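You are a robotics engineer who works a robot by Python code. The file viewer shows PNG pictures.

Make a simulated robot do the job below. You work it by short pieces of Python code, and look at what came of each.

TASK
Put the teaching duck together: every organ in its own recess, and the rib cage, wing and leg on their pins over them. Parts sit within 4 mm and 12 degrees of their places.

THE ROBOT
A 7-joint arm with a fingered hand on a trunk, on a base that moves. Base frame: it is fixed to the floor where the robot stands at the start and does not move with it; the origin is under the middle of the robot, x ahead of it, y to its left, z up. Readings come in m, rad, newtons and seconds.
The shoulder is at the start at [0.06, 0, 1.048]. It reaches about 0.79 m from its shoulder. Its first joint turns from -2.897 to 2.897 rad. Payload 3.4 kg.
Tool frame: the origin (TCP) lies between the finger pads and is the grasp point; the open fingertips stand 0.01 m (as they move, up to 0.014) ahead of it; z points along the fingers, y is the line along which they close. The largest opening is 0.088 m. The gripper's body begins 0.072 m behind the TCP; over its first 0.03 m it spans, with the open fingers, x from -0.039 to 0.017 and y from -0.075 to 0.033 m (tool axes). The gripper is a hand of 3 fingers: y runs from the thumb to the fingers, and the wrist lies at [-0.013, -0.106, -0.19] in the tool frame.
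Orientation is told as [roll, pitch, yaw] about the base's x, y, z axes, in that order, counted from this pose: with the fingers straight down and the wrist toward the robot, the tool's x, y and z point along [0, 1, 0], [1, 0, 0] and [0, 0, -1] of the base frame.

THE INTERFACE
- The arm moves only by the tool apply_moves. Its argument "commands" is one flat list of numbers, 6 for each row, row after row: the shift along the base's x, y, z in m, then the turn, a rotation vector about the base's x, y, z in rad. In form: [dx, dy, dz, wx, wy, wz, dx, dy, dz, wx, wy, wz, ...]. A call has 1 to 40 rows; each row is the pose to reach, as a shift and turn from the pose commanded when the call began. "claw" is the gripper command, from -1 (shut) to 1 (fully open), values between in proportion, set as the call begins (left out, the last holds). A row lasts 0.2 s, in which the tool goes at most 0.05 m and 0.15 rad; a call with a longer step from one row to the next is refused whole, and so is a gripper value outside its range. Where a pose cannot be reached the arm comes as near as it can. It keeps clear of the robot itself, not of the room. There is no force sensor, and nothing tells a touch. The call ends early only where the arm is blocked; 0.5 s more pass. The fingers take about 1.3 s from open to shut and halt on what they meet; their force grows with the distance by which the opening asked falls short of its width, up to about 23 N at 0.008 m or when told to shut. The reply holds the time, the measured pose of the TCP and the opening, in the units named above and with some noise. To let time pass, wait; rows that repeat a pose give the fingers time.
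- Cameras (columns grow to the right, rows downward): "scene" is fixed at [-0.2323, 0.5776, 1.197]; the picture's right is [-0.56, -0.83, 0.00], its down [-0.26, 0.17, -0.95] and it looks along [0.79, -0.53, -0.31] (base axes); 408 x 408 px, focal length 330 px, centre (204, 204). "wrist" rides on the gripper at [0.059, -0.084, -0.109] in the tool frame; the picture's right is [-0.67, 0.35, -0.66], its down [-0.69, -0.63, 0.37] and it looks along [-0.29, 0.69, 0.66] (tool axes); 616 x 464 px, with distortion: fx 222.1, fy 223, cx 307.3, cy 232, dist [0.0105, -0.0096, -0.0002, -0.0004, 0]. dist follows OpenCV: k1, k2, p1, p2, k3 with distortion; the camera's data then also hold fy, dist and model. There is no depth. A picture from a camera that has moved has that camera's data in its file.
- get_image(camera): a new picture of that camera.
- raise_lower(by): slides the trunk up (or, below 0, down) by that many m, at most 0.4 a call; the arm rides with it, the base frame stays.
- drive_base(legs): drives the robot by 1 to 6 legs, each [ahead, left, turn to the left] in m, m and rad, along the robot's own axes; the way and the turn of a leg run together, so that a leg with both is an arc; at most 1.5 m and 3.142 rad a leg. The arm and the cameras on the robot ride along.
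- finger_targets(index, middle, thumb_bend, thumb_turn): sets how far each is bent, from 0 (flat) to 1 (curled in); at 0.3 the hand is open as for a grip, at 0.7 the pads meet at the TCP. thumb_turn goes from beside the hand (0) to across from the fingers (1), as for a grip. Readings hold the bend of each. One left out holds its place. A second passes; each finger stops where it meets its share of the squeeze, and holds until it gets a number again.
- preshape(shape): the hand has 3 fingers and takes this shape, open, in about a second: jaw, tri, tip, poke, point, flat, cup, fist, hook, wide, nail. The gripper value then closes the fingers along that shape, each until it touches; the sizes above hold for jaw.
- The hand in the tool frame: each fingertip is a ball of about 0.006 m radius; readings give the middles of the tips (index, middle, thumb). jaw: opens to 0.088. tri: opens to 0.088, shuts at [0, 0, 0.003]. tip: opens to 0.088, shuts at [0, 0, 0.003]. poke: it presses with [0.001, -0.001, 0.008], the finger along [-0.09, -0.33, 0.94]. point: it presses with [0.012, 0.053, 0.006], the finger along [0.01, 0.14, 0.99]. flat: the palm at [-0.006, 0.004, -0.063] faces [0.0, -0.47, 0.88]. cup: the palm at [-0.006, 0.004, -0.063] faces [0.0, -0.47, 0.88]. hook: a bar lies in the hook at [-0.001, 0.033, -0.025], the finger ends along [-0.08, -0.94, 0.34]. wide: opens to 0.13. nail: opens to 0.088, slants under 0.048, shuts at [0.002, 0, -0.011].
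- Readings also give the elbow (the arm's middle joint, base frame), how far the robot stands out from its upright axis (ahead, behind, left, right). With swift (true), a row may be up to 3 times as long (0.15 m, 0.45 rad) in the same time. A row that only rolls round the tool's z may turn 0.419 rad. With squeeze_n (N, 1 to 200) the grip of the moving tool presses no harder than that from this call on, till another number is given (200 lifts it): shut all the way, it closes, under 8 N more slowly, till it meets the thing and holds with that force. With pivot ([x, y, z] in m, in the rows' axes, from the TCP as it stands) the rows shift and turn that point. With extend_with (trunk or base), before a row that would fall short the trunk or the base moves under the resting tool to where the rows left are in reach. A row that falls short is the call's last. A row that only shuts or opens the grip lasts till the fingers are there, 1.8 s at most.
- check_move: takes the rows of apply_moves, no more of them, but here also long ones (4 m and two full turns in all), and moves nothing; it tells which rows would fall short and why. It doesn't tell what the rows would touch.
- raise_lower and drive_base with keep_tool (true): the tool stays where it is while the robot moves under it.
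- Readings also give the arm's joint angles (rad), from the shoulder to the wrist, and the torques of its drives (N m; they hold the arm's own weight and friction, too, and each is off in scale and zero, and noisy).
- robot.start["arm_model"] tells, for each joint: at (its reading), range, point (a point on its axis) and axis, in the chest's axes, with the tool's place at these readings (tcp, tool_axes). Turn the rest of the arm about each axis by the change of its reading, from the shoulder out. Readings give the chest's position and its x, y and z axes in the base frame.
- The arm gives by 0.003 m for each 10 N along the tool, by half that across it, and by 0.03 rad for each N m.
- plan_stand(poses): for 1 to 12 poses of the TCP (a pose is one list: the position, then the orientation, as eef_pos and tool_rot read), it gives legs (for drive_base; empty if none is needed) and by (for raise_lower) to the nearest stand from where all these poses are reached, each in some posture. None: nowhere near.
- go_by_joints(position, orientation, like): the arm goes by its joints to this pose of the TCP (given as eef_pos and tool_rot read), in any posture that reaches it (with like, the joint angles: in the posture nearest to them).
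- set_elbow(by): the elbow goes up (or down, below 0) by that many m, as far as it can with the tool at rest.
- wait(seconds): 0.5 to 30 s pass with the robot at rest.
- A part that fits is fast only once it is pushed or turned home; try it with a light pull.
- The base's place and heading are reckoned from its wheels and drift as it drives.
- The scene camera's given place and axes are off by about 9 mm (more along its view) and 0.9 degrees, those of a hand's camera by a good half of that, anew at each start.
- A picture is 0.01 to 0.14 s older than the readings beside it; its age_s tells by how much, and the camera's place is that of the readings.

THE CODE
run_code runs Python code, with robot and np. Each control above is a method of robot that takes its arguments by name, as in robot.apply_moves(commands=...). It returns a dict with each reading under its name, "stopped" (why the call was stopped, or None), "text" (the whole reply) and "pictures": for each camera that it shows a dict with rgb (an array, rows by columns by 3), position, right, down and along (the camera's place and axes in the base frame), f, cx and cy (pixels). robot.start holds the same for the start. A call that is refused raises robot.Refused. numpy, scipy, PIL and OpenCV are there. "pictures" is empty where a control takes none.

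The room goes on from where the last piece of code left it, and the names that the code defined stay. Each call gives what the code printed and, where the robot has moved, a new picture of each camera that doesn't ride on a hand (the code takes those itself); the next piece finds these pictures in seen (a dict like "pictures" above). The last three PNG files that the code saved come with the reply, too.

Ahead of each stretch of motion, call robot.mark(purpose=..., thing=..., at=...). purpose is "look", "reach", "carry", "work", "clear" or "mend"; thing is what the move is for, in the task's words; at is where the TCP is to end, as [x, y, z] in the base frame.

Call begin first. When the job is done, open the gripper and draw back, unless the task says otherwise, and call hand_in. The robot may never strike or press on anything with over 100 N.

Request:
begin()

```text
The code runs in /workdir/runs/start0.
time: 0.0
eef_pos: [0.2684, -0.2787, 1.1345]
tool_rot: [0.001, 0.002, 0.001]
width: 0.0874
shape: jaw
bend: [0.3, 0.3, 0.3, 0.97]
fingertips: [[0.0053, 0.0493, 0.0019], [-0.0088, 0.0503, 0.0028], [0.0002, -0.0502, 0.002]]
joint angles: [0.086, -0.281, -0.955, 1.778, 0.349, 1.211, -1.131]
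joint torques: [0.2, -1.35, 1.13, -5.44, 0.38, -0.16, 0.0]
elbow: [0.0053, -0.0233, 1.3015]
trunk travel left (down, up): [-0.521, 0.069]
robot x, y, heading: [-0.0012, -0.0015, 0.001]
stands out: [0.332, 0.245, 0.238, 0.338]
chest position: [-0.0002, 0.0006, 1.047]
chest axes: [[1.0, 0.0, 0.0008], [0.0, 1.0, -0.0001], [-0.0008, 0.0001, 1.0]]
at 0 s; pictures: scene
```

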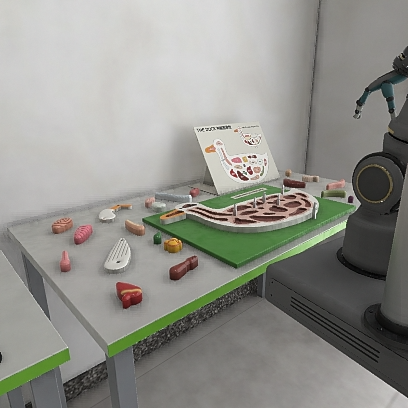

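```python
import numpy as np, cv2
from PIL import Image
print(robot.start.keys())
print(robot.start['text'])
print(robot.start['arm_model'])
s=robot.get_image(camera='scene')
print({k:v for k,v in s['pictures']['scene'].items() if k!='rgb'})
Image.fromarray(s['pictures']['scene']['rgb']).resize((1224,1224),Image.LANCZOS).save('s.png')
w=robot.get_image(camera='wrist')
print({k:v for k,v in w['pictures']['wrist'].items() if k!='rgb'})
Image.fromarray(w['pictures']['wrist']['rgb']).resize((1232,928),Image.LANCZOS).save('w.png')
```

```text
dict_keys(['stopped', 'text', 'time', 'eef_pos', 'tool_rot', 'width', 'shape', 'bend', 'fingertips', 'joint angles', 'joint torques', 'elbow', 'trunk travel left (down, up)', 'robot x, y, heading', 'stands out', 'chest position', 'chest axes', 'pictures', 'arm_model'])
time: 0.0
eef_pos: [0.2684, -0.2787, 1.1345]
tool_rot: [0.001, 0.002, 0.001]
width: 0.0874
shape: jaw
bend: [0.3, 0.3, 0.3, 0.97]
fingertips: [[0.0053, 0.0493, 0.0019], [-0.0088, 0.0503, 0.0028], [0.0002, -0.0502, 0.002]]
joint angles: [0.086, -0.281, -0.955, 1.778, 0.349, 1.211, -1.131]
joint torques: [0.2, -1.35, 1.13, -5.44, 0.38, -0.16, 0.0]
elbow: [0.0053, -0.0233, 1.3015]
trunk travel left (down, up): [-0.521, 0.069]
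robot x, y, heading: [-0.0012, -0.0015, 0.001]
stands out: [0.332, 0.245, 0.238, 0.338]
chest position: [-0.0002, 0.0006, 1.047]
chest axes: [[1.0, 0.0, 0.0008], [0.0, 1.0, -0.0001], [-0.0008, 0.0001, 1.0]]
{'at': [0.08622, -0.28013, -0.95435, 1.77779, 0.34837, 1.21161, -1.1315], 'range': [[-2.86234, 2.86234], [-1.46608, 2.05949], [-2.56563, 2.56563], [0.03491, 2.56563], [-2.86234, 2.86234], [-2.00713, 2.00713], [-3.00197, 3.00197]], 'point': [[0.0608, -0.0001, -0.1532], [0.0609, -0.0002, 0.0003], [0.0394, 0.0017, 0.0754], [0.0059, -0.0235, 0.256], [0.0528, -0.113, 0.2852], [0.1646, -0.2919, 0.2764], [0.2067, -0.2919, 0.2205]], 'axis': [[-0.0008, 0.0001, -1.0], [0.0861, 0.9963, 0.0001], [-0.2747, 0.0237, 0.9613], [0.8312, 0.5085, 0.225], [0.5296, -0.8472, -0.0417], [0.7234, 0.4254, 0.5438], [0.6008, 0.0001, -0.7994]], 'slides': [False, False, False, False, False, False, False], 'tcp': [0.2703, -0.2792, 0.0865], 'tool_axes': [[-0.0001, 1.0, 0.0], [1.0, 0.0001, -0.0012], [-0.0012, 0.0, -1.0]]}
{'position': array([-0.2323,  0.5776,  1.197 ]), 'right': array([-0.5565, -0.8308,  0.    ]), 'down': array([-0.2572,  0.1723, -0.9509]), 'along': array([ 0.79  , -0.5292, -0.3096]), 'f': 330.2, 'cx': 204.0, 'cy': 204.0, 'age_s': 0.031}
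{'position': array([ 0.1853, -0.2201,  1.2427]), 'right': array([ 0.3482, -0.6702,  0.6555]), 'down': array([-0.6292, -0.6854, -0.3665]), 'along': array([ 0.6949, -0.2849, -0.6603]), 'f': 222.1, 'cx': 307.3, 'cy': 232.0, 'fy': 223.0, 'dist': array([ 0.0105, -0.0096, -0.0002, -0.0004,  0.    ]), 'model': 'radial', 'age_s': 0.024}
at 0 s; pictures: s.png, w.png
```

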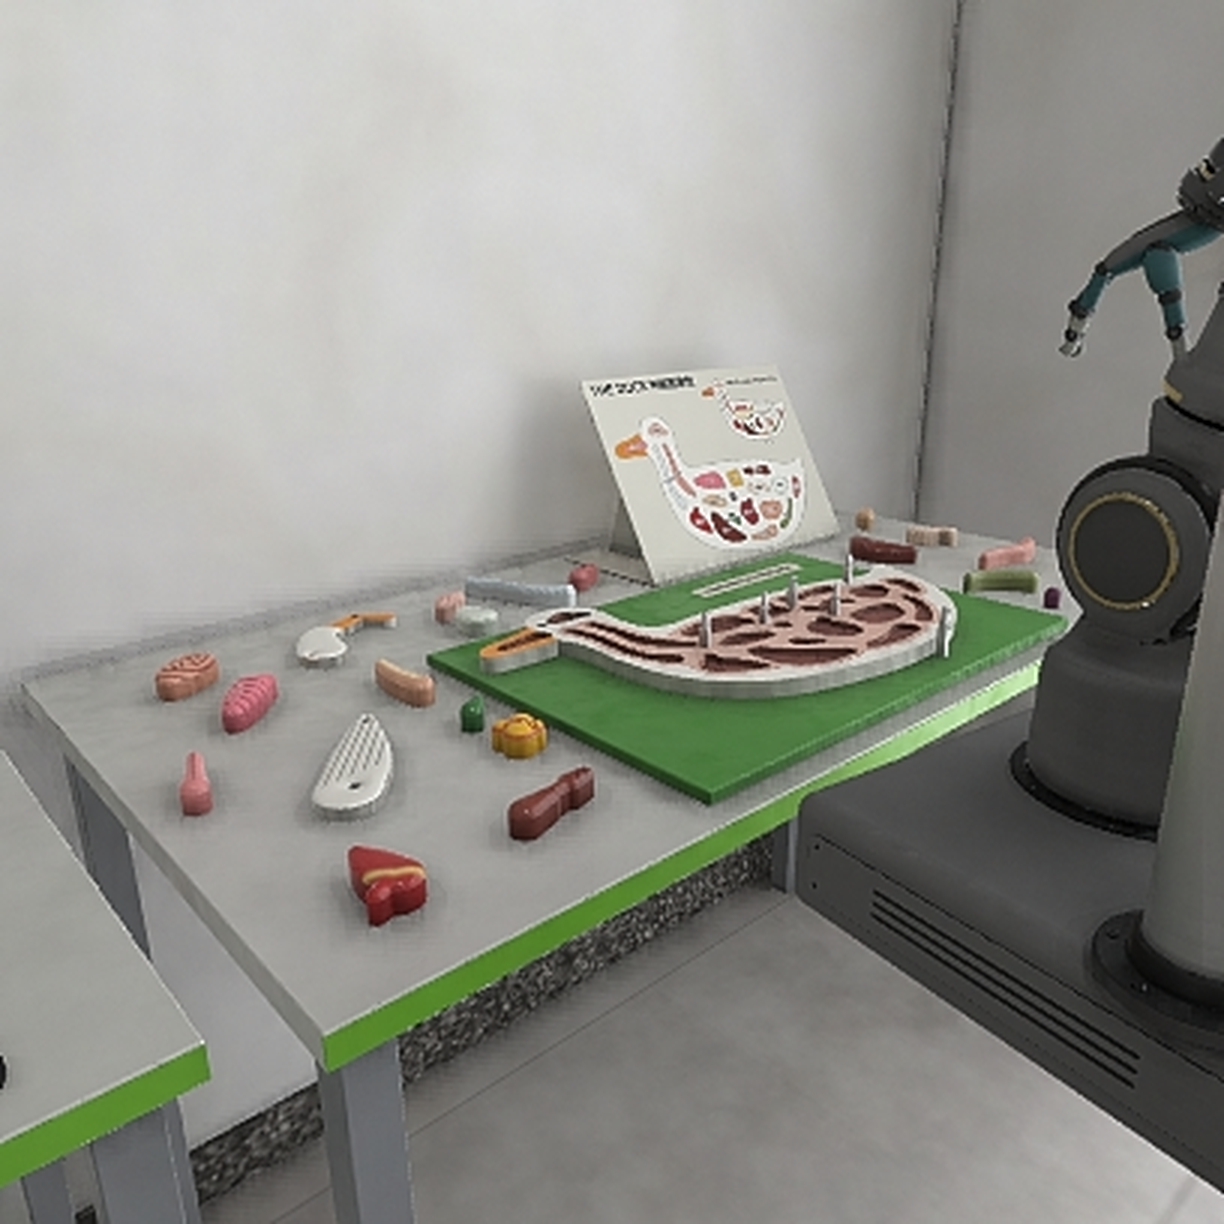

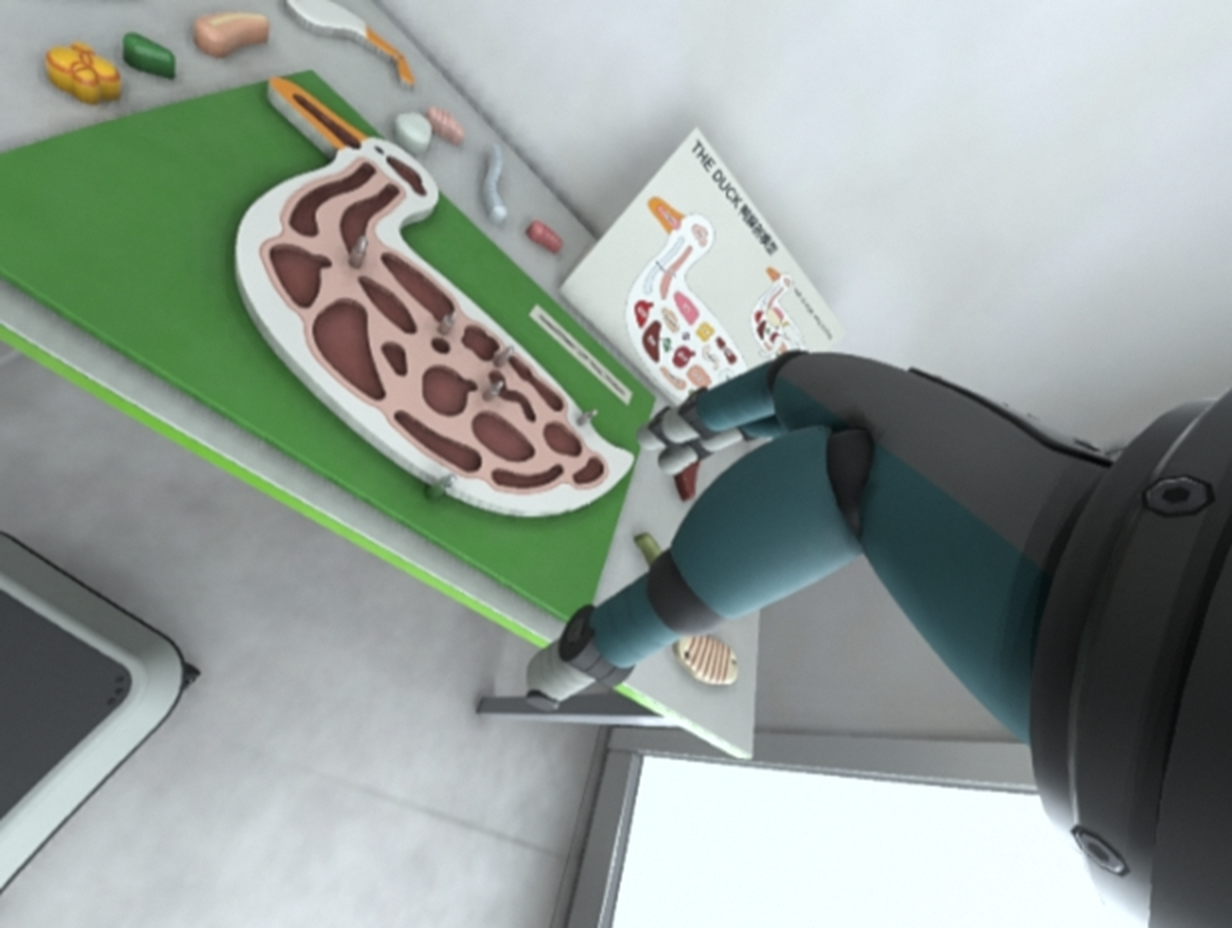

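```python
from scipy.spatial.transform import Rotation as Rot
import pickle, os
PICS={}
def keep(name,p,rd=None):
    p=dict(p)
    if rd is not None:
        p['eef']=np.array(rd['eef_pos']);p['rot']=np.array(rd['tool_rot'])
    PICS[name]=p
    return p
S0=keep('S0',s['pictures']['scene'],s); W0=keep('W0',w['pictures']['wrist'],w)
def camR(p): return np.stack([p['right'],p['down'],p['along']],1)
def proj(p,X):
    X=np.asarray(X,float); sh=X.shape[:-1]
    c=(X.reshape(-1,3)-p['position'])@camR(p)
    z=np.maximum(c[:,2],1e-6)
    x=c[:,0]/z;y=c[:,1]/z
    if 'dist' in p:
        k1,k2,p1,p2,k3=p['dist'];r2=x*x+y*y
        r2c=np.minimum(r2,4)
        f=1+k1*r2c+k2*r2c**2
        x,y=x*f+2*p1*x*y+p2*(r2+2*x*x),y*f+p1*(r2+2*y*y)+2*p2*x*y
    u=p['f']*x+p['cx'];v=p.get('fy',p['f'])*y+p['cy']
    return np.stack([u,v],-1).reshape(sh+(2,))
def ray(p,uv):
    uv=np.asarray(uv,float).reshape(-1,2)
    xd=(uv[:,0]-p['cx'])/p['f'];yd=(uv[:,1]-p['cy'])/p.get('fy',p['f'])
    x,y=xd.copy(),yd.copy()
    if 'dist' in p:
        k1,k2,p1,p2,k3=p['dist']
        for i in range(15):
            r2=x*x+y*y;f=1+k1*r2+k2*r2**2
            x=(xd-2*p1*x*y-p2*(r2+2*x*x))/f;y=(yd-p1*(r2+2*y*y)-2*p2*x*y)/f
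    d=np.stack([x,y,np.ones_like(x)],1)@camR(p).T
    return d/np.linalg.norm(d,axis=1,keepdims=True)
def onz(p,uv,z):
    d=ray(p,uv);t=(z-p['position'][2])/d[:,2]
    return (p['position']+d*t[:,None]).squeeze()
def tri(obs):
    A=np.zeros((3,3));b=np.zeros(3)
    for p,uv in obs:
        d=ray(p,uv)[0];M=np.eye(3)-np.outer(d,d);A+=M;b+=M@p['position']
    X=np.linalg.solve(A,b)
    return X,[np.round(proj(p,X)-np.array(uv),1) for p,uv in obs]
for n,a,b in [('board FL',(428,657),(314,71)),('chart TL',(583,381),(697,128)),('chart BL',(654,584),(561,291)),('chart TR',(777,365),(846,337)),('beak',(481,655),(272,79)),('yellow',(519,728),(80,65)),('green',(472,705),(148,48)),('label',(693,592),(530,318))]:
    print(n,tri([(S0,np.array(a)/3),(W0,np.array(b)/2)]))
```

```text
Traceback (most recent call last):
  File "code2", line 11, in <module>
    S0=keep('S0',s['pictures']['scene'],s); W0=keep('W0',w['pictures']['wrist'],w)
  File "code2", line 8, in keep
    p['eef']=np.array(rd['eef_pos']);p['rot']=np.array(rd['tool_rot'])
                      ~~^^^^^^^^^^^
KeyError: 'eef_pos'
at 0 s; pictures: none, as the robot has not moved
```

```python
print(w.keys(), w['text'])
S0=keep('S0',s['pictures']['scene']); W0=keep('W0',w['pictures']['wrist'],robot.start)
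def camR(p): return np.stack([p['right'],p['down'],p['along']],1)
def proj(p,X):
    X=np.asarray(X,float); sh=X.shape[:-1]
    c=(X.reshape(-1,3)-p['position'])@camR(p)
    z=np.maximum(c[:,2],1e-6)
    x=c[:,0]/z;y=c[:,1]/z
    if 'dist' in p:
        k1,k2,p1,p2,k3=p['dist'];r2=x*x+y*y
        r2c=np.minimum(r2,4)
        f=1+k1*r2c+k2*r2c**2
        x,y=x*f+2*p1*x*y+p2*(r2c+2*np.minimum(x*x,4)),y*f+p1*(r2c+2*np.minimum(y*y,4))+2*p2*x*y
    u=p['f']*x+p['cx'];v=p.get('fy',p['f'])*y+p['cy']
    bad=c[:,2]<1e-3
    u[bad]=-1e4;v[bad]=-1e4
    return np.stack([u,v],-1).reshape(sh+(2,))
def ray(p,uv):
    uv=np.asarray(uv,float).reshape(-1,2)
    xd=(uv[:,0]-p['cx'])/p['f'];yd=(uv[:,1]-p['cy'])/p.get('fy',p['f'])
    x,y=xd.copy(),yd.copy()
    if 'dist' in p:
        k1,k2,p1,p2,k3=p['dist']
        for i in range(15):
            r2=x*x+y*y;f=1+k1*r2+k2*r2**2
            x=(xd-2*p1*x*y-p2*(r2+2*x*x))/f;y=(yd-p1*(r2+2*y*y)-2*p2*x*y)/f
    d=np.stack([x,y,np.ones_like(x)],1)@camR(p).T
    return d/np.linalg.norm(d,axis=1,keepdims=True)
def onz(p,uv,z):
    d=ray(p,uv);t=(z-p['position'][2])/d[:,2]
    return (p['position']+d*t[:,None]).squeeze()
def tri(obs):
    A=np.zeros((3,3));b=np.zeros(3)
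    for p,uv in obs:
        d=ray(p,uv)[0];M=np.eye(3)-np.outer(d,d);A+=M;b+=M@p['position']
    X=np.linalg.solve(A,b)
    return X,[np.round(proj(p,X)-np.array(uv),1) for p,uv in obs]
np.set_printoptions(precision=4,suppress=True,linewidth=150)
for n,a,b in [('board FL',(428,657),(314,71)),('chart TL',(583,381),(697,128)),('chart BL',(654,584),(561,291)),('chart TR',(777,365),(846,337)),('beak',(481,655),(272,79)),('yellow',(519,728),(80,65)),('green',(472,705),(148,48)),('label',(693,592),(530,318))]:
    print(n,tri([(S0,np.array(a)/3),(W0,np.array(b)/2)]))
```

```text
dict_keys(['stopped', 'text', 'taken', 'pictures']) taken
board FL (array([0.7169, 0.1857, 0.8246]), [array([-1.1, -1.9]), array([-1. ,  3.2])])
chart TL (array([ 0.9345, -0.1561,  1.0805]), [array([-0.1, -0.4]), array([-0.5,  0.7])])
chart BL (array([ 0.8022, -0.1796,  0.8249]), [array([-0.8, -1.2]), array([-0.9,  1.8])])
chart TR (array([ 0.9738, -0.548 ,  1.0819]), [array([0. , 0.1]), array([ 0.1, -0. ])])
beak (array([0.6332, 0.1616, 0.8451]), [array([-0.7, -1.2]), array([-0.6,  2.1])])
yellow (array([0.4851, 0.2003, 0.8309]), [array([-1.2, -1.7]), array([-1. ,  3.3])])
green (array([0.5523, 0.2128, 0.8317]), [array([-1. , -1.5]), array([-0.8,  2.8])])
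label (array([ 0.7073, -0.1776,  0.8301]), [array([0.5, 0.6]), array([ 0.5, -1. ])])
at 0 s; pictures: none, as the robot has not moved
```

```python
from PIL import ImageDraw
def ortho(p,z,x0,x1,y0,y1,res=0.001,grid=0.05,lab=True):
    # image: up=+x, left=+y
    xs=np.arange(x1,x0,-res);ys=np.arange(y1,y0,-res)
    X,Y=np.meshgrid(xs,ys,indexing='ij')
    uv=proj(p,np.stack([X,Y,np.full_like(X,z)],-1)).astype(np.float32)
    im=cv2.remap(p['rgb'],uv[...,0],uv[...,1],cv2.INTER_CUBIC)
    if grid:
        im=im.copy();ov=im.copy()
        for gx in np.arange(np.ceil(x0/grid)*grid,x1,grid):
            r=int(round((x1-gx)/res));cv2.line(ov,(0,r),(im.shape[1],r),(0,255,255),1)
            cv2.putText(im,'%.2f'%gx,(2,r-2),0,0.4,(0,0,255),1);cv2.putText(ov,'%.2f'%gx,(2,r-2),0,0.4,(0,0,255),1)
        for gy in np.arange(np.ceil(y0/grid)*grid,y1,grid):
            c=int(round((y1-gy)/res));cv2.line(ov,(c,0),(c,im.shape[0]),(0,255,255),1)
            cv2.putText(im,'%.2f'%gy,(c+2,12),0,0.4,(0,0,255),1);cv2.putText(ov,'%.2f'%gy,(c+2,12),0,0.4,(0,0,255),1)
        im=cv2.addWeighted(im,0.75,ov,0.25,0)
    return im
def save(im,n): Image.fromarray(im).save(n)
save(ortho(S0,0.825,0.2,1.05,-1.0,0.6,0.001,0.1),'a.png')
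save(ortho(W0,0.825,0.2,1.05,-1.0,0.6,0.001,0.1),'b.png')
Image.fromarray(S0['rgb'][110:200,185:290]).resize((1050,900),Image.BICUBIC).save('c.png')
```

```text
at 0 s; pictures: a.png, b.png, c.png
```

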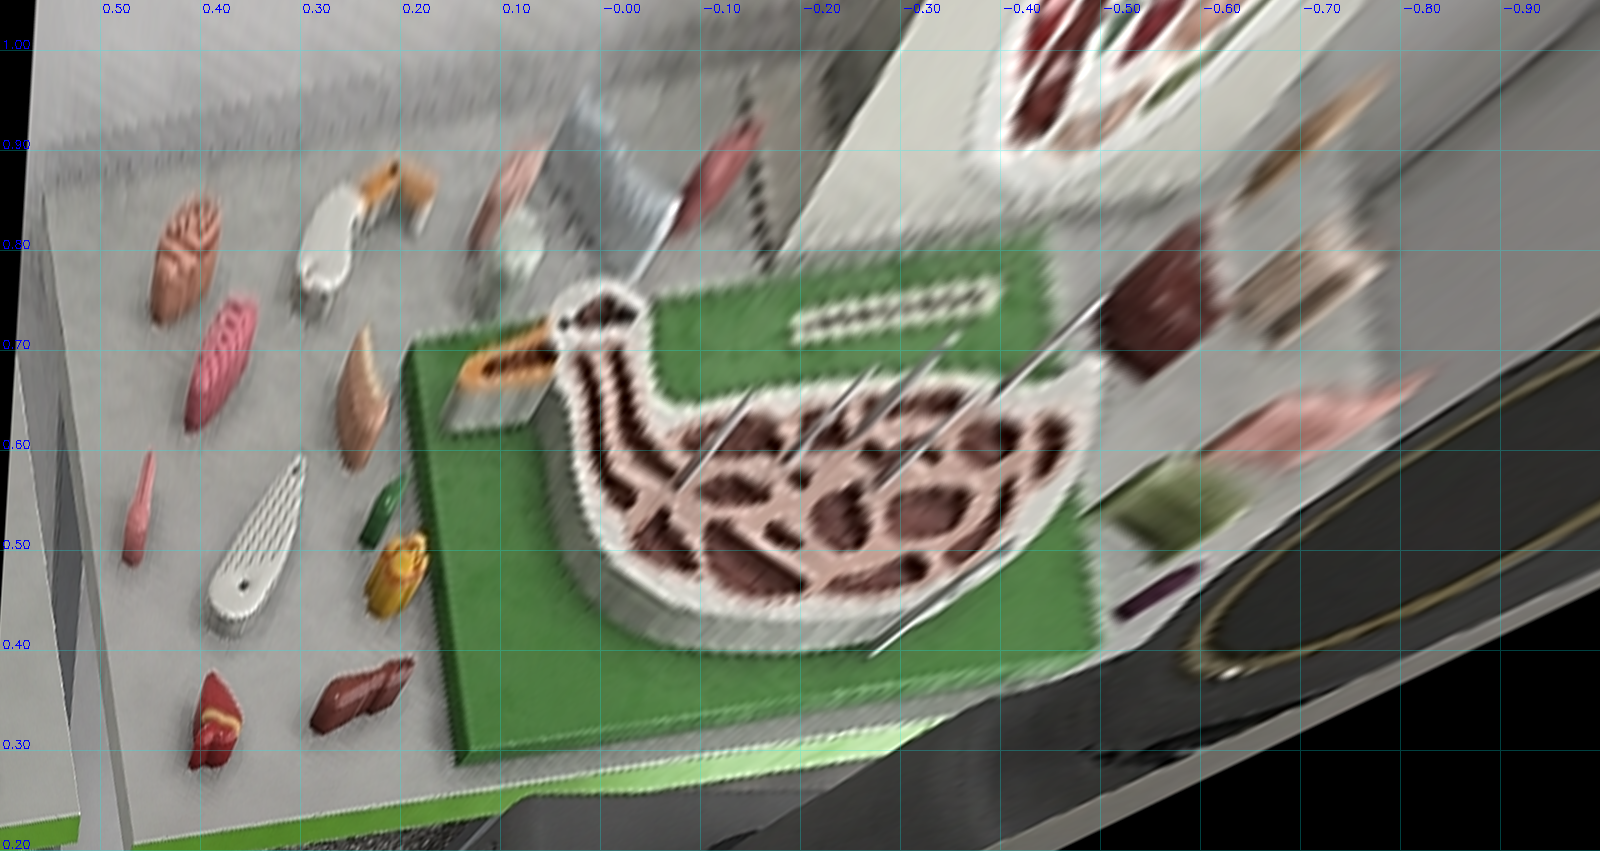

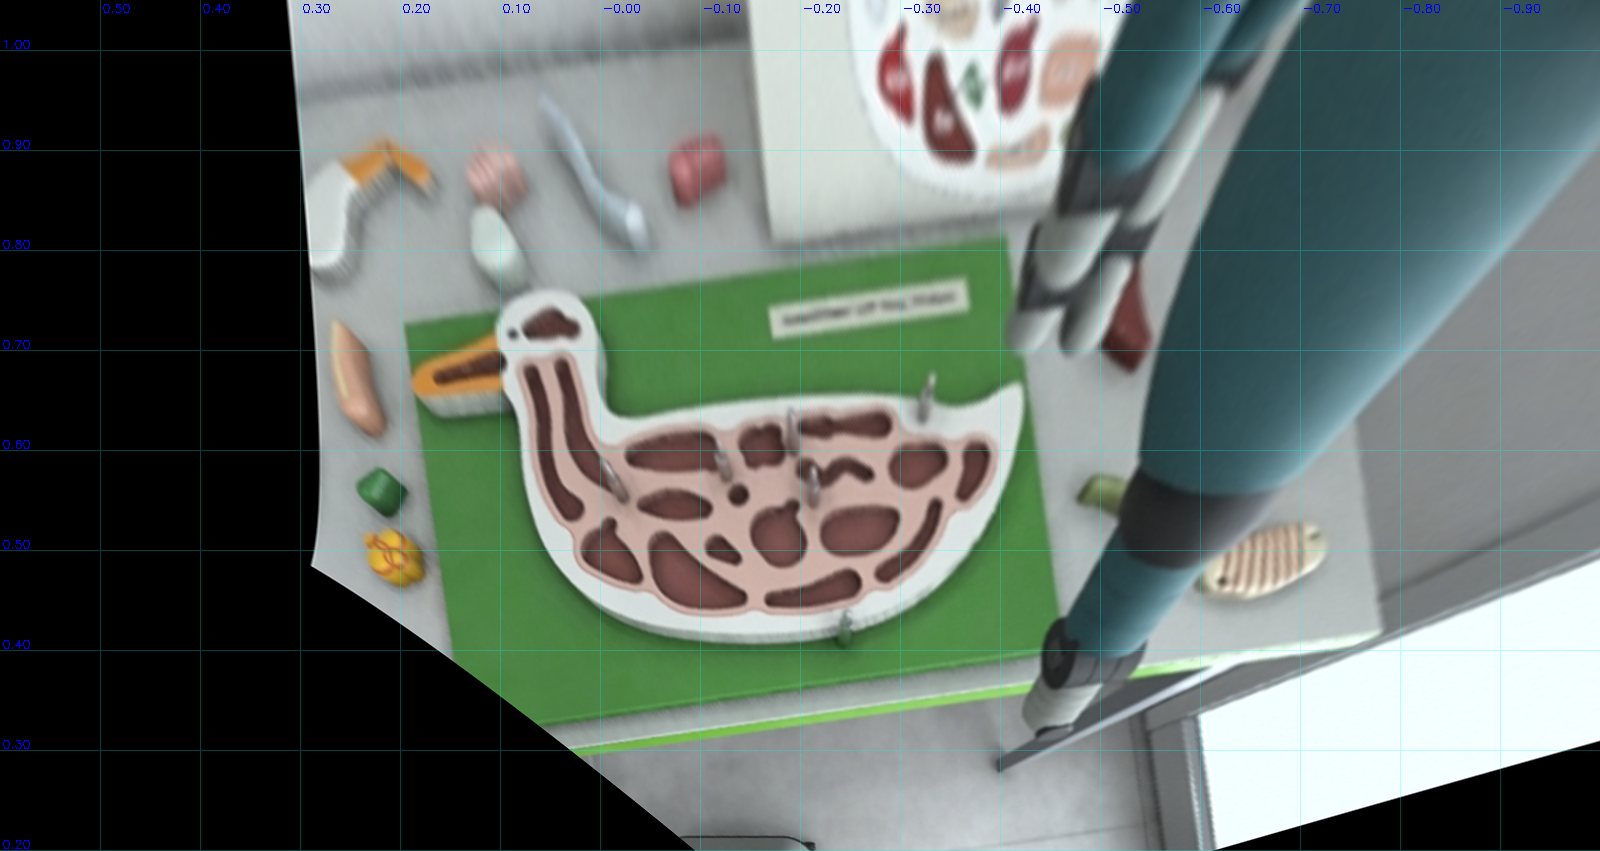

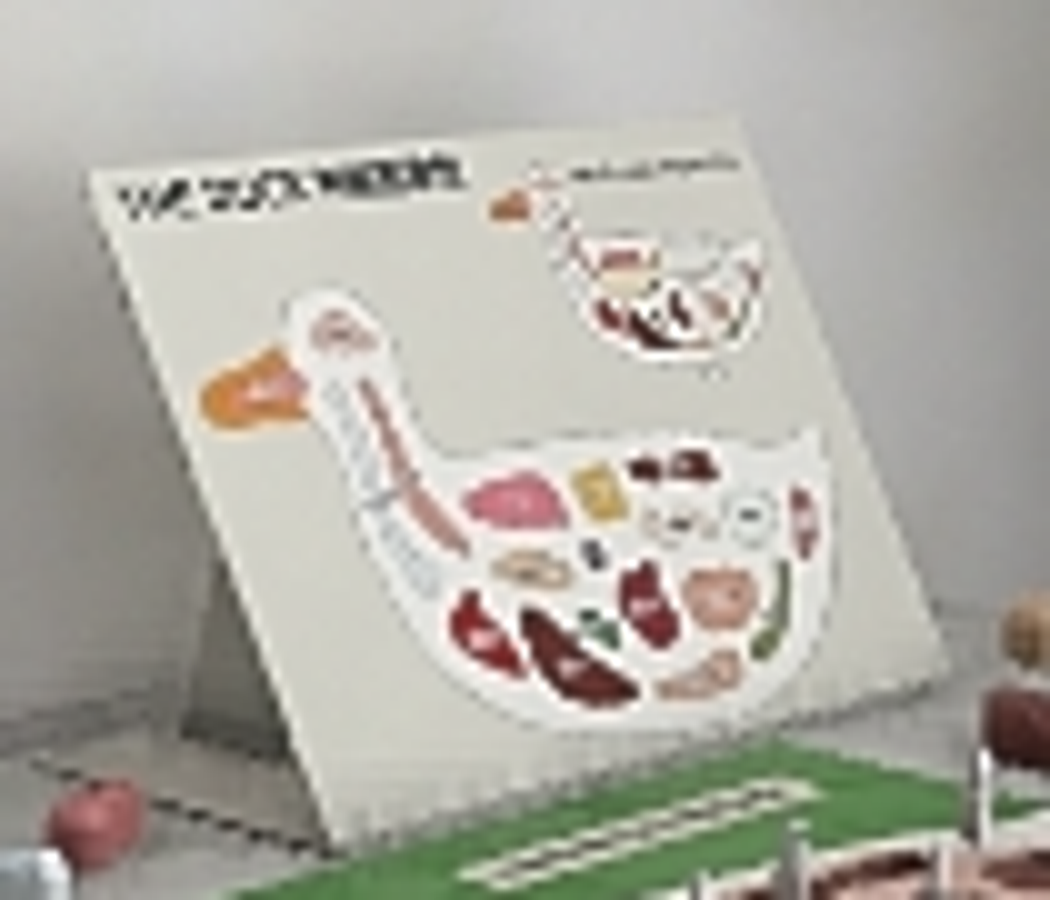

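```python
import time
print(os.cpu_count())
for z in [0.80,0.82,0.84,0.86,0.88]:
    print(z,'ring',onz(S0,(362,256),z),'corner',onz(S0,(268,267),z),'ringL',onz(S0,(337,255),z),'far',onz(S0,(342,238),z),'near',onz(S0,(407,345),z))
def R_of(rot):
    return Rot.from_euler('xyz',rot).as_matrix()@np.array([[0,1,0],[1,0,0],[0,0,-1.]]).T
R0=R_of(robot.start['tool_rot']);print(R0)
print('cam in tool',R0.T@(W0['position']-robot.start['eef_pos']),R0.T@camR(W0))
for P in [[0.74,0,0.82],[0.76,0,0.82],[0.78,0,0.82],[0.8,0,0.82]]:
    d=np.array(P)-robot.start['eef_pos']
    print(P,robot.check_move(commands=list(d)+[0,0,0])['text'])
# average several still pictures
def avg(cam,n=6):
    ps=[robot.get_image(camera=cam)['pictures'][cam] for i in range(n)]
    p=dict(ps[0]);p['rgb']=np.clip(np.mean([q['rgb'] for q in ps],0)+.5,0,255).astype(np.uint8)
    print(np.std([q['position'] for q in ps],0),np.std([q['along'] for q in ps],0),np.std([q['rgb'].astype(float) for q in ps],0).mean())
    for k in ['position','right','down','along']: p[k]=np.mean([q[k] for q in ps],0)
    return p
t=time.time();S0=keep('S0',avg('scene'));W0=keep('W0',avg('wrist'),robot.start);print(time.time()-t)
Image.fromarray(S0['rgb'][150:330,30:230]).resize((1400,1260),Image.BICUBIC).save('a.png')
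Image.fromarray(S0['rgb'][150:260,200:380]).resize((1440,880),Image.BICUBIC).save('b.png')
Image.fromarray(W0['rgb'][50:230,270:430]).resize((1120,1260),Image.BICUBIC).save('c.png')
```

```text
2
0.8 ring [ 0.1853 -0.1999  0.8   ] corner [0.2795 0.0461 0.8   ] ringL [ 0.2253 -0.1506  0.8   ] far [ 0.2849 -0.2589  0.8   ] near [-0.0448  0.0415  0.8   ]
0.82 ring [ 0.1643 -0.1607  0.82  ] corner [0.2538 0.0729 0.82  ] ringL [ 0.2022 -0.1139  0.82  ] far [ 0.2589 -0.2168  0.82  ] near [-0.0542  0.0685  0.82  ]
0.84 ring [ 0.1432 -0.1216  0.84  ] corner [0.228  0.0997 0.84  ] ringL [ 0.1792 -0.0772  0.84  ] far [ 0.2328 -0.1746  0.84  ] near [-0.0637  0.0955  0.84  ]
0.86 ring [ 0.1222 -0.0824  0.86  ] corner [0.2022 0.1264 0.86  ] ringL [ 0.1561 -0.0405  0.86  ] far [ 0.2068 -0.1325  0.86  ] near [-0.0731  0.1225  0.86  ]
0.88 ring [ 0.1012 -0.0432  0.88  ] corner [0.1764 0.1532 0.88  ] ringL [ 0.1331 -0.0038  0.88  ] far [ 0.1807 -0.0904  0.88  ] near [-0.0826  0.1495  0.88  ]
[[-0.001  1.    -0.002]
 [ 1.     0.001  0.001]
 [ 0.001 -0.002 -1.   ]]
cam in tool [ 0.0588 -0.0833 -0.108 ] [[-0.6699 -0.6851 -0.2863]
 [ 0.3462 -0.6292  0.6959]
 [-0.6569  0.3671  0.6586]]
[0.74, 0, 0.82] every row is in reach
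fingertips at the last pose, as now bent (base frame): [[0.79, 0.005, 0.818], [0.791, -0.009, 0.817], [0.691, 0.0, 0.819]]
[0.76, 0, 0.82] would fall short: row 1 (row 1: the arm is stretched; short by 0.027 m and 0.0 rad; no clear posture reaches the last pose from here; it does with the base 0.1 m ahead and 0.0 to the left; it does with the tool turned by [0.0, -0.524, 0.0] rad about the base axes; with extend_with the robot looks for a place from which the rows are in reach)
fingertips at the last pose, as now bent (base frame): [[0.81, 0.005, 0.818], [0.811, -0.009, 0.817], [0.711, 0.0, 0.819]]
[0.78, 0, 0.82] would fall short: row 1 (row 1: the arm is stretched; short by 0.052 m and 0.0 rad; no clear posture reaches the last pose from here; it does with the base 0.1 m ahead and 0.0 to the left; with extend_with the robot looks for a place from which the rows are in reach)
fingertips at the last pose, as now bent (base frame): [[0.83, 0.005, 0.818], [0.831, -0.009, 0.817], [0.731, 0.0, 0.819]]
[0.8, 0, 0.82] would fall short: row 1 (row 1: the arm is stretched; short by 0.079 m and 0.0 rad; no clear posture reaches the last pose from here; it does with the base 0.2 m ahead and 0.0 to the left; with extend_with the robot looks for a place from which the rows are in reach)
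fingertips at the last pose, as now bent (base frame): [[0.85, 0.005, 0.818], [0.851, -0.009, 0.817], [0.751, 0.0, 0.819]]
[0. 0. 0.] [0. 0. 0.] 0.6638901847690005
[0. 0. 0.] [0. 0. 0.] 6.513288195233699
8.046514749526978
at 0 s; pictures: scene, a.png, b.png, c.png
```

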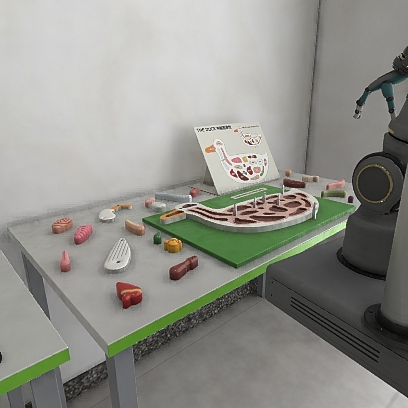

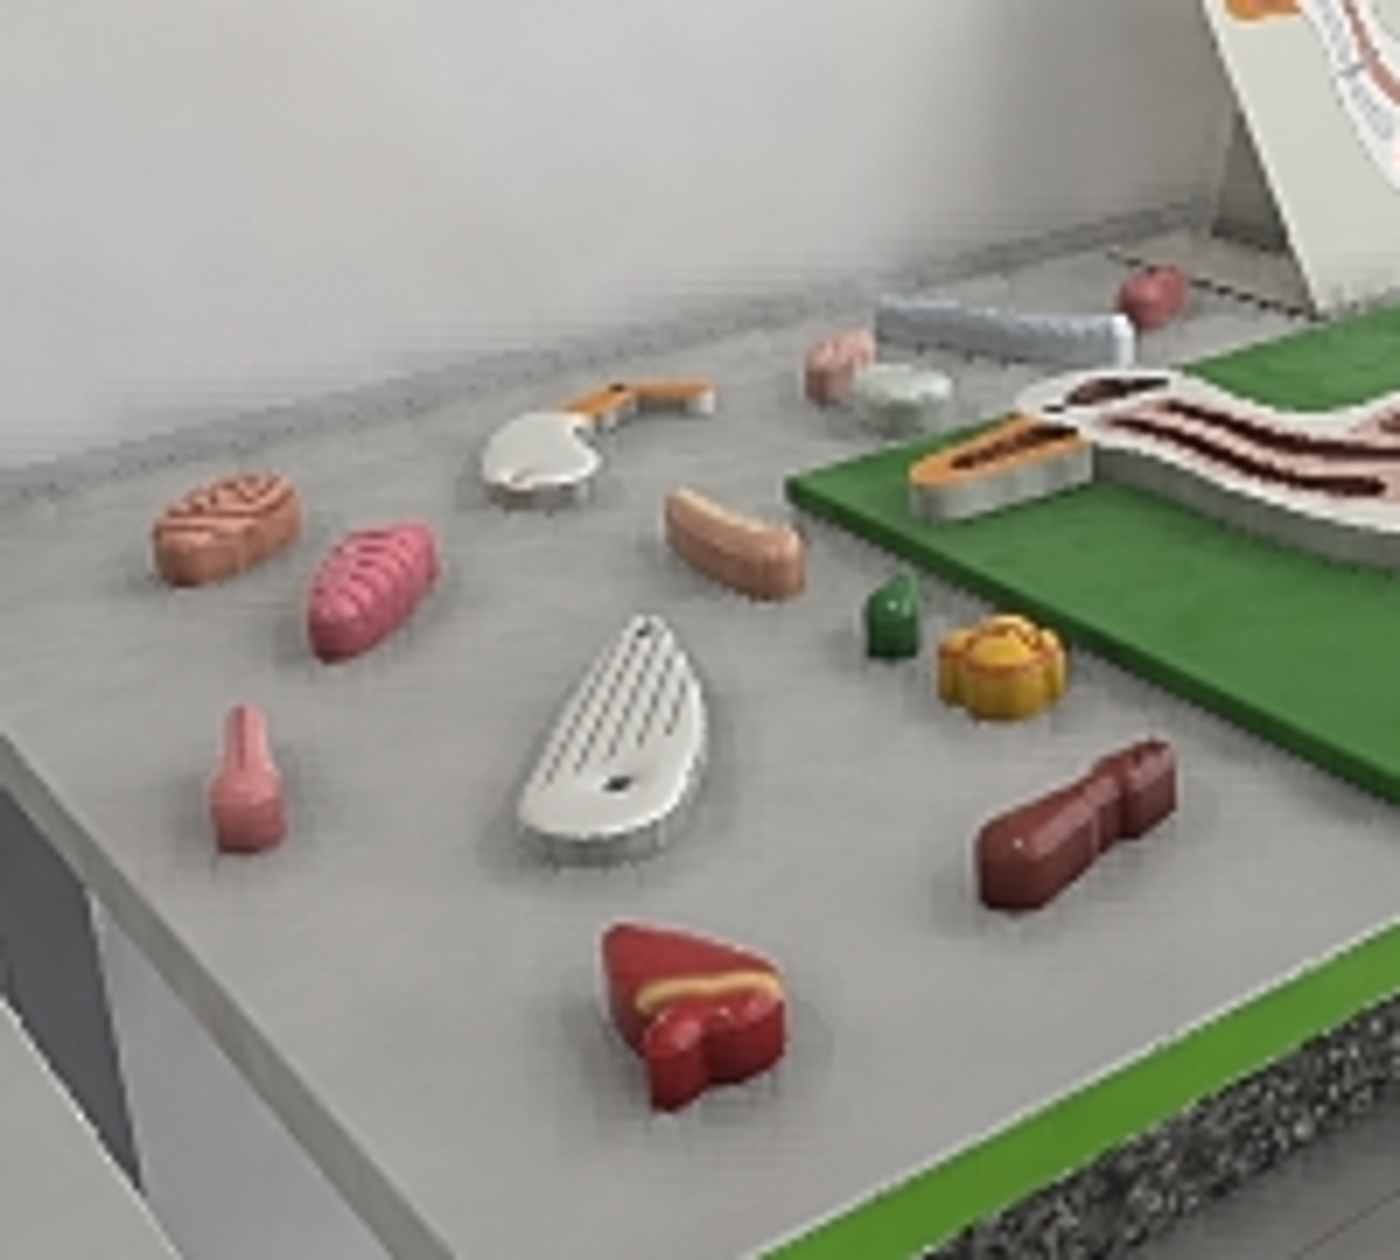

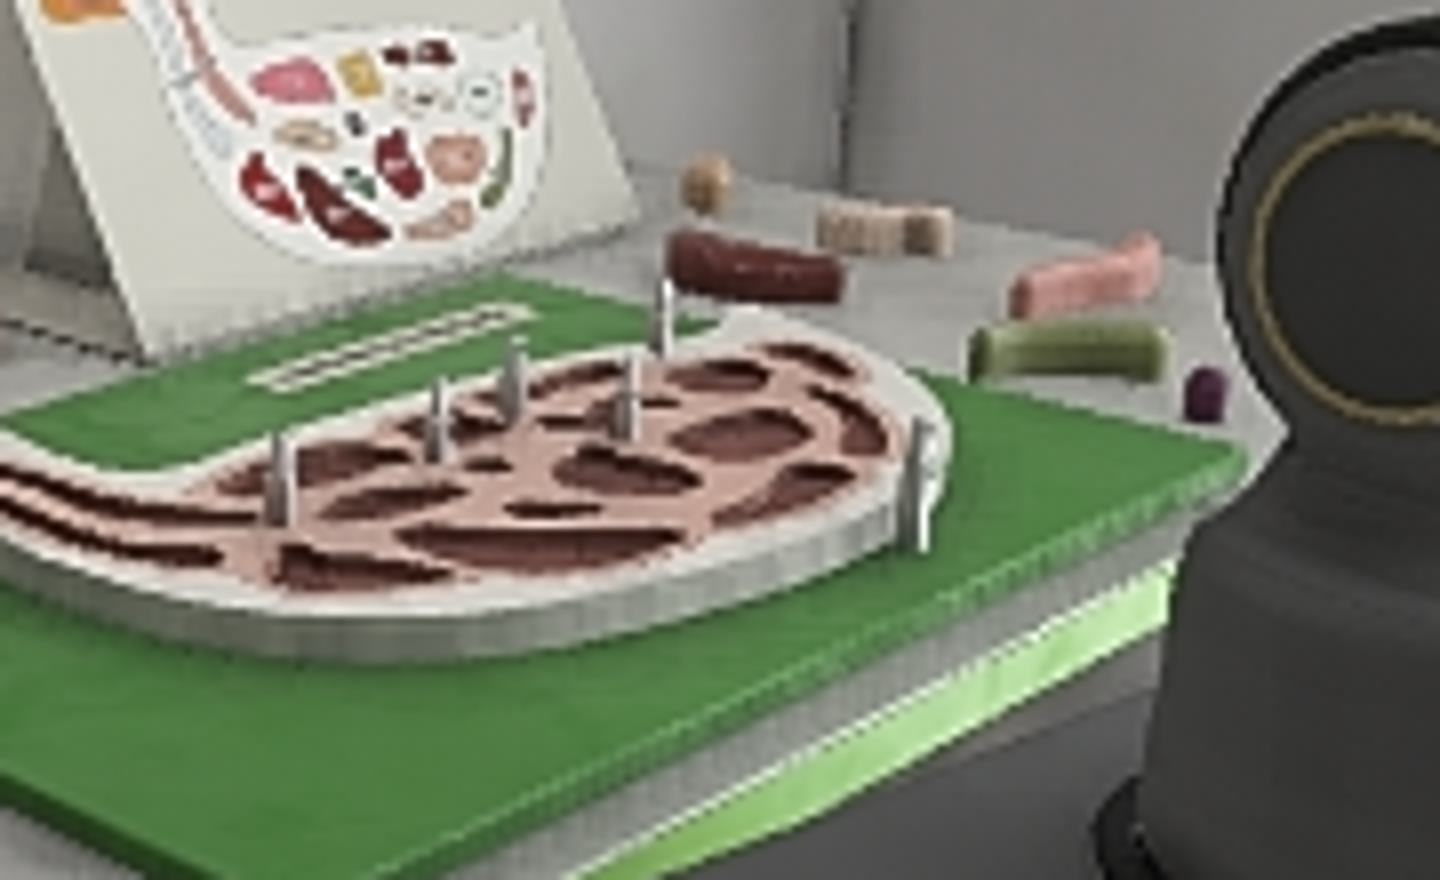

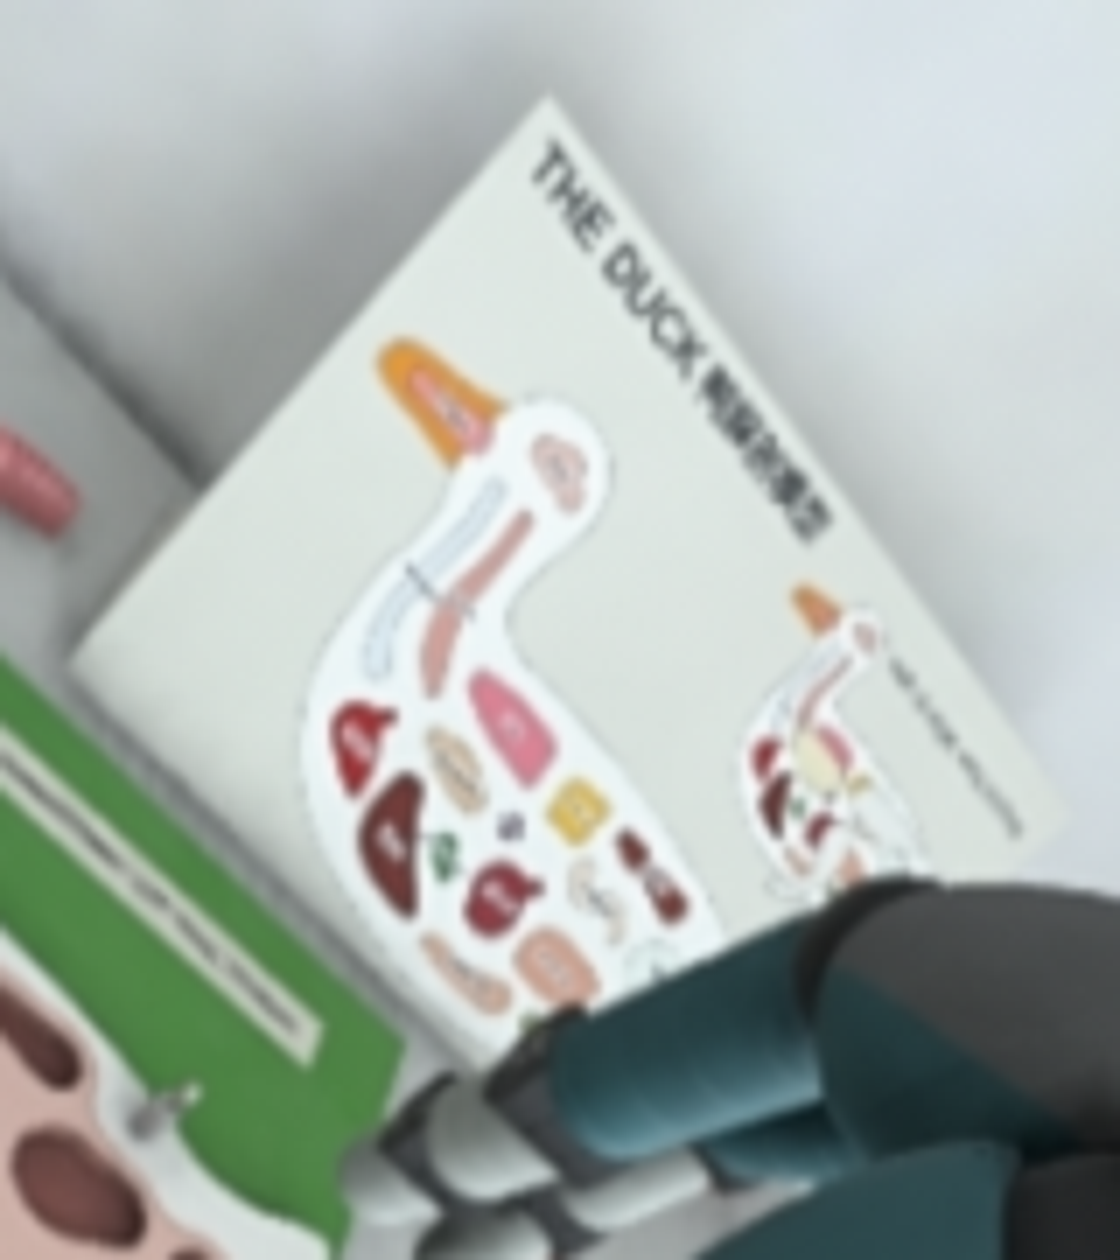

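```python
ps=[robot.get_image(camera='wrist')['pictures']['wrist']['rgb'].astype(float) for i in range(4)]
print([p.mean((0,1)).round(1) for p in ps], [(ps[i]/ps[i].mean((0,1))-ps[0]/ps[0].mean((0,1))).std()*128 for i in range(1,4)])
# chest corner
c=onz(S0,(268,267),0.893);print('corner',c)
for z in np.arange(0.76,0.9,0.02): print(round(z,2),proj(S0,[c[0],c[1],z]))
Image.fromarray(S0['rgb'][220:408,240:408]).resize((1008,1128),Image.BICUBIC).save('a.png')
TC0=np.array([0.059,-0.084,-0.109]);RC0=R_of([0,0,0]).T@camR(W0)
def fake(pos,rot):
    R=R_of(rot);p=dict(W0);p['position']=np.array(pos)+R@TC0;C=R@RC0
    p['right'],p['down'],p['along']=C.T;return p
HANDPOLY=np.array([(525,700),(530,660),(590,605),(650,570),(690,500),(660,475),(635,435),(690,395),(790,348),(910,365),(1110,450),(1232,395),(1232,928),(1155,928),(1040,775),(1030,735),(940,665),(865,550),(690,630),(560,712)])/2
HM=np.zeros((464,616),np.uint8);cv2.fillPoly(HM,[HANDPOLY.round().astype(np.int32)],255)
bg=ortho(S0,0.825,0.2,1.05,-1.0,0.6,0.002,0)
def cover(pos,rot):
    p=fake(pos,rot);p['rgb']=np.repeat((255-HM)[...,None],3,2)
    m=ortho(p,0.825,0.2,1.05,-1.0,0.6,0.002,0)
    return (bg*(0.3+0.7*m/255)).astype(np.uint8)
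save(np.vstack([np.hstack([cover([0.45,-0.33,1.0],[0,0,0]),cover([0.48,-0.30,1.0],[0,0,0.5])]),np.hstack([cover([0.42,-0.55,1.0],[0,0,-0.9]),cover([0.50,-0.60,1.02],[0,0,-0.5])])]),'b.png')
```

```text
[array([152.3, 162.4, 155.8]), array([151.9, 162. , 155.4]), array([157. , 167.2, 160.4]), array([143.3, 153.6, 147.4])] [np.float64(0.929298481375352), np.float64(1.7194463724807973), np.float64(2.4277822838213017)]
corner [0.1596 0.1706 0.893 ]
0.76 [264.0099 326.3261]
0.78 [264.578  317.8836]
0.8 [265.1569 309.2797]
0.82 [265.747  300.5098]
0.84 [266.3486 291.569 ]
0.86 [266.9621 282.4523]
0.88 [267.5877 273.1543]
0.9 [268.2259 263.6698]
at 0 s; pictures: a.png, b.png
```

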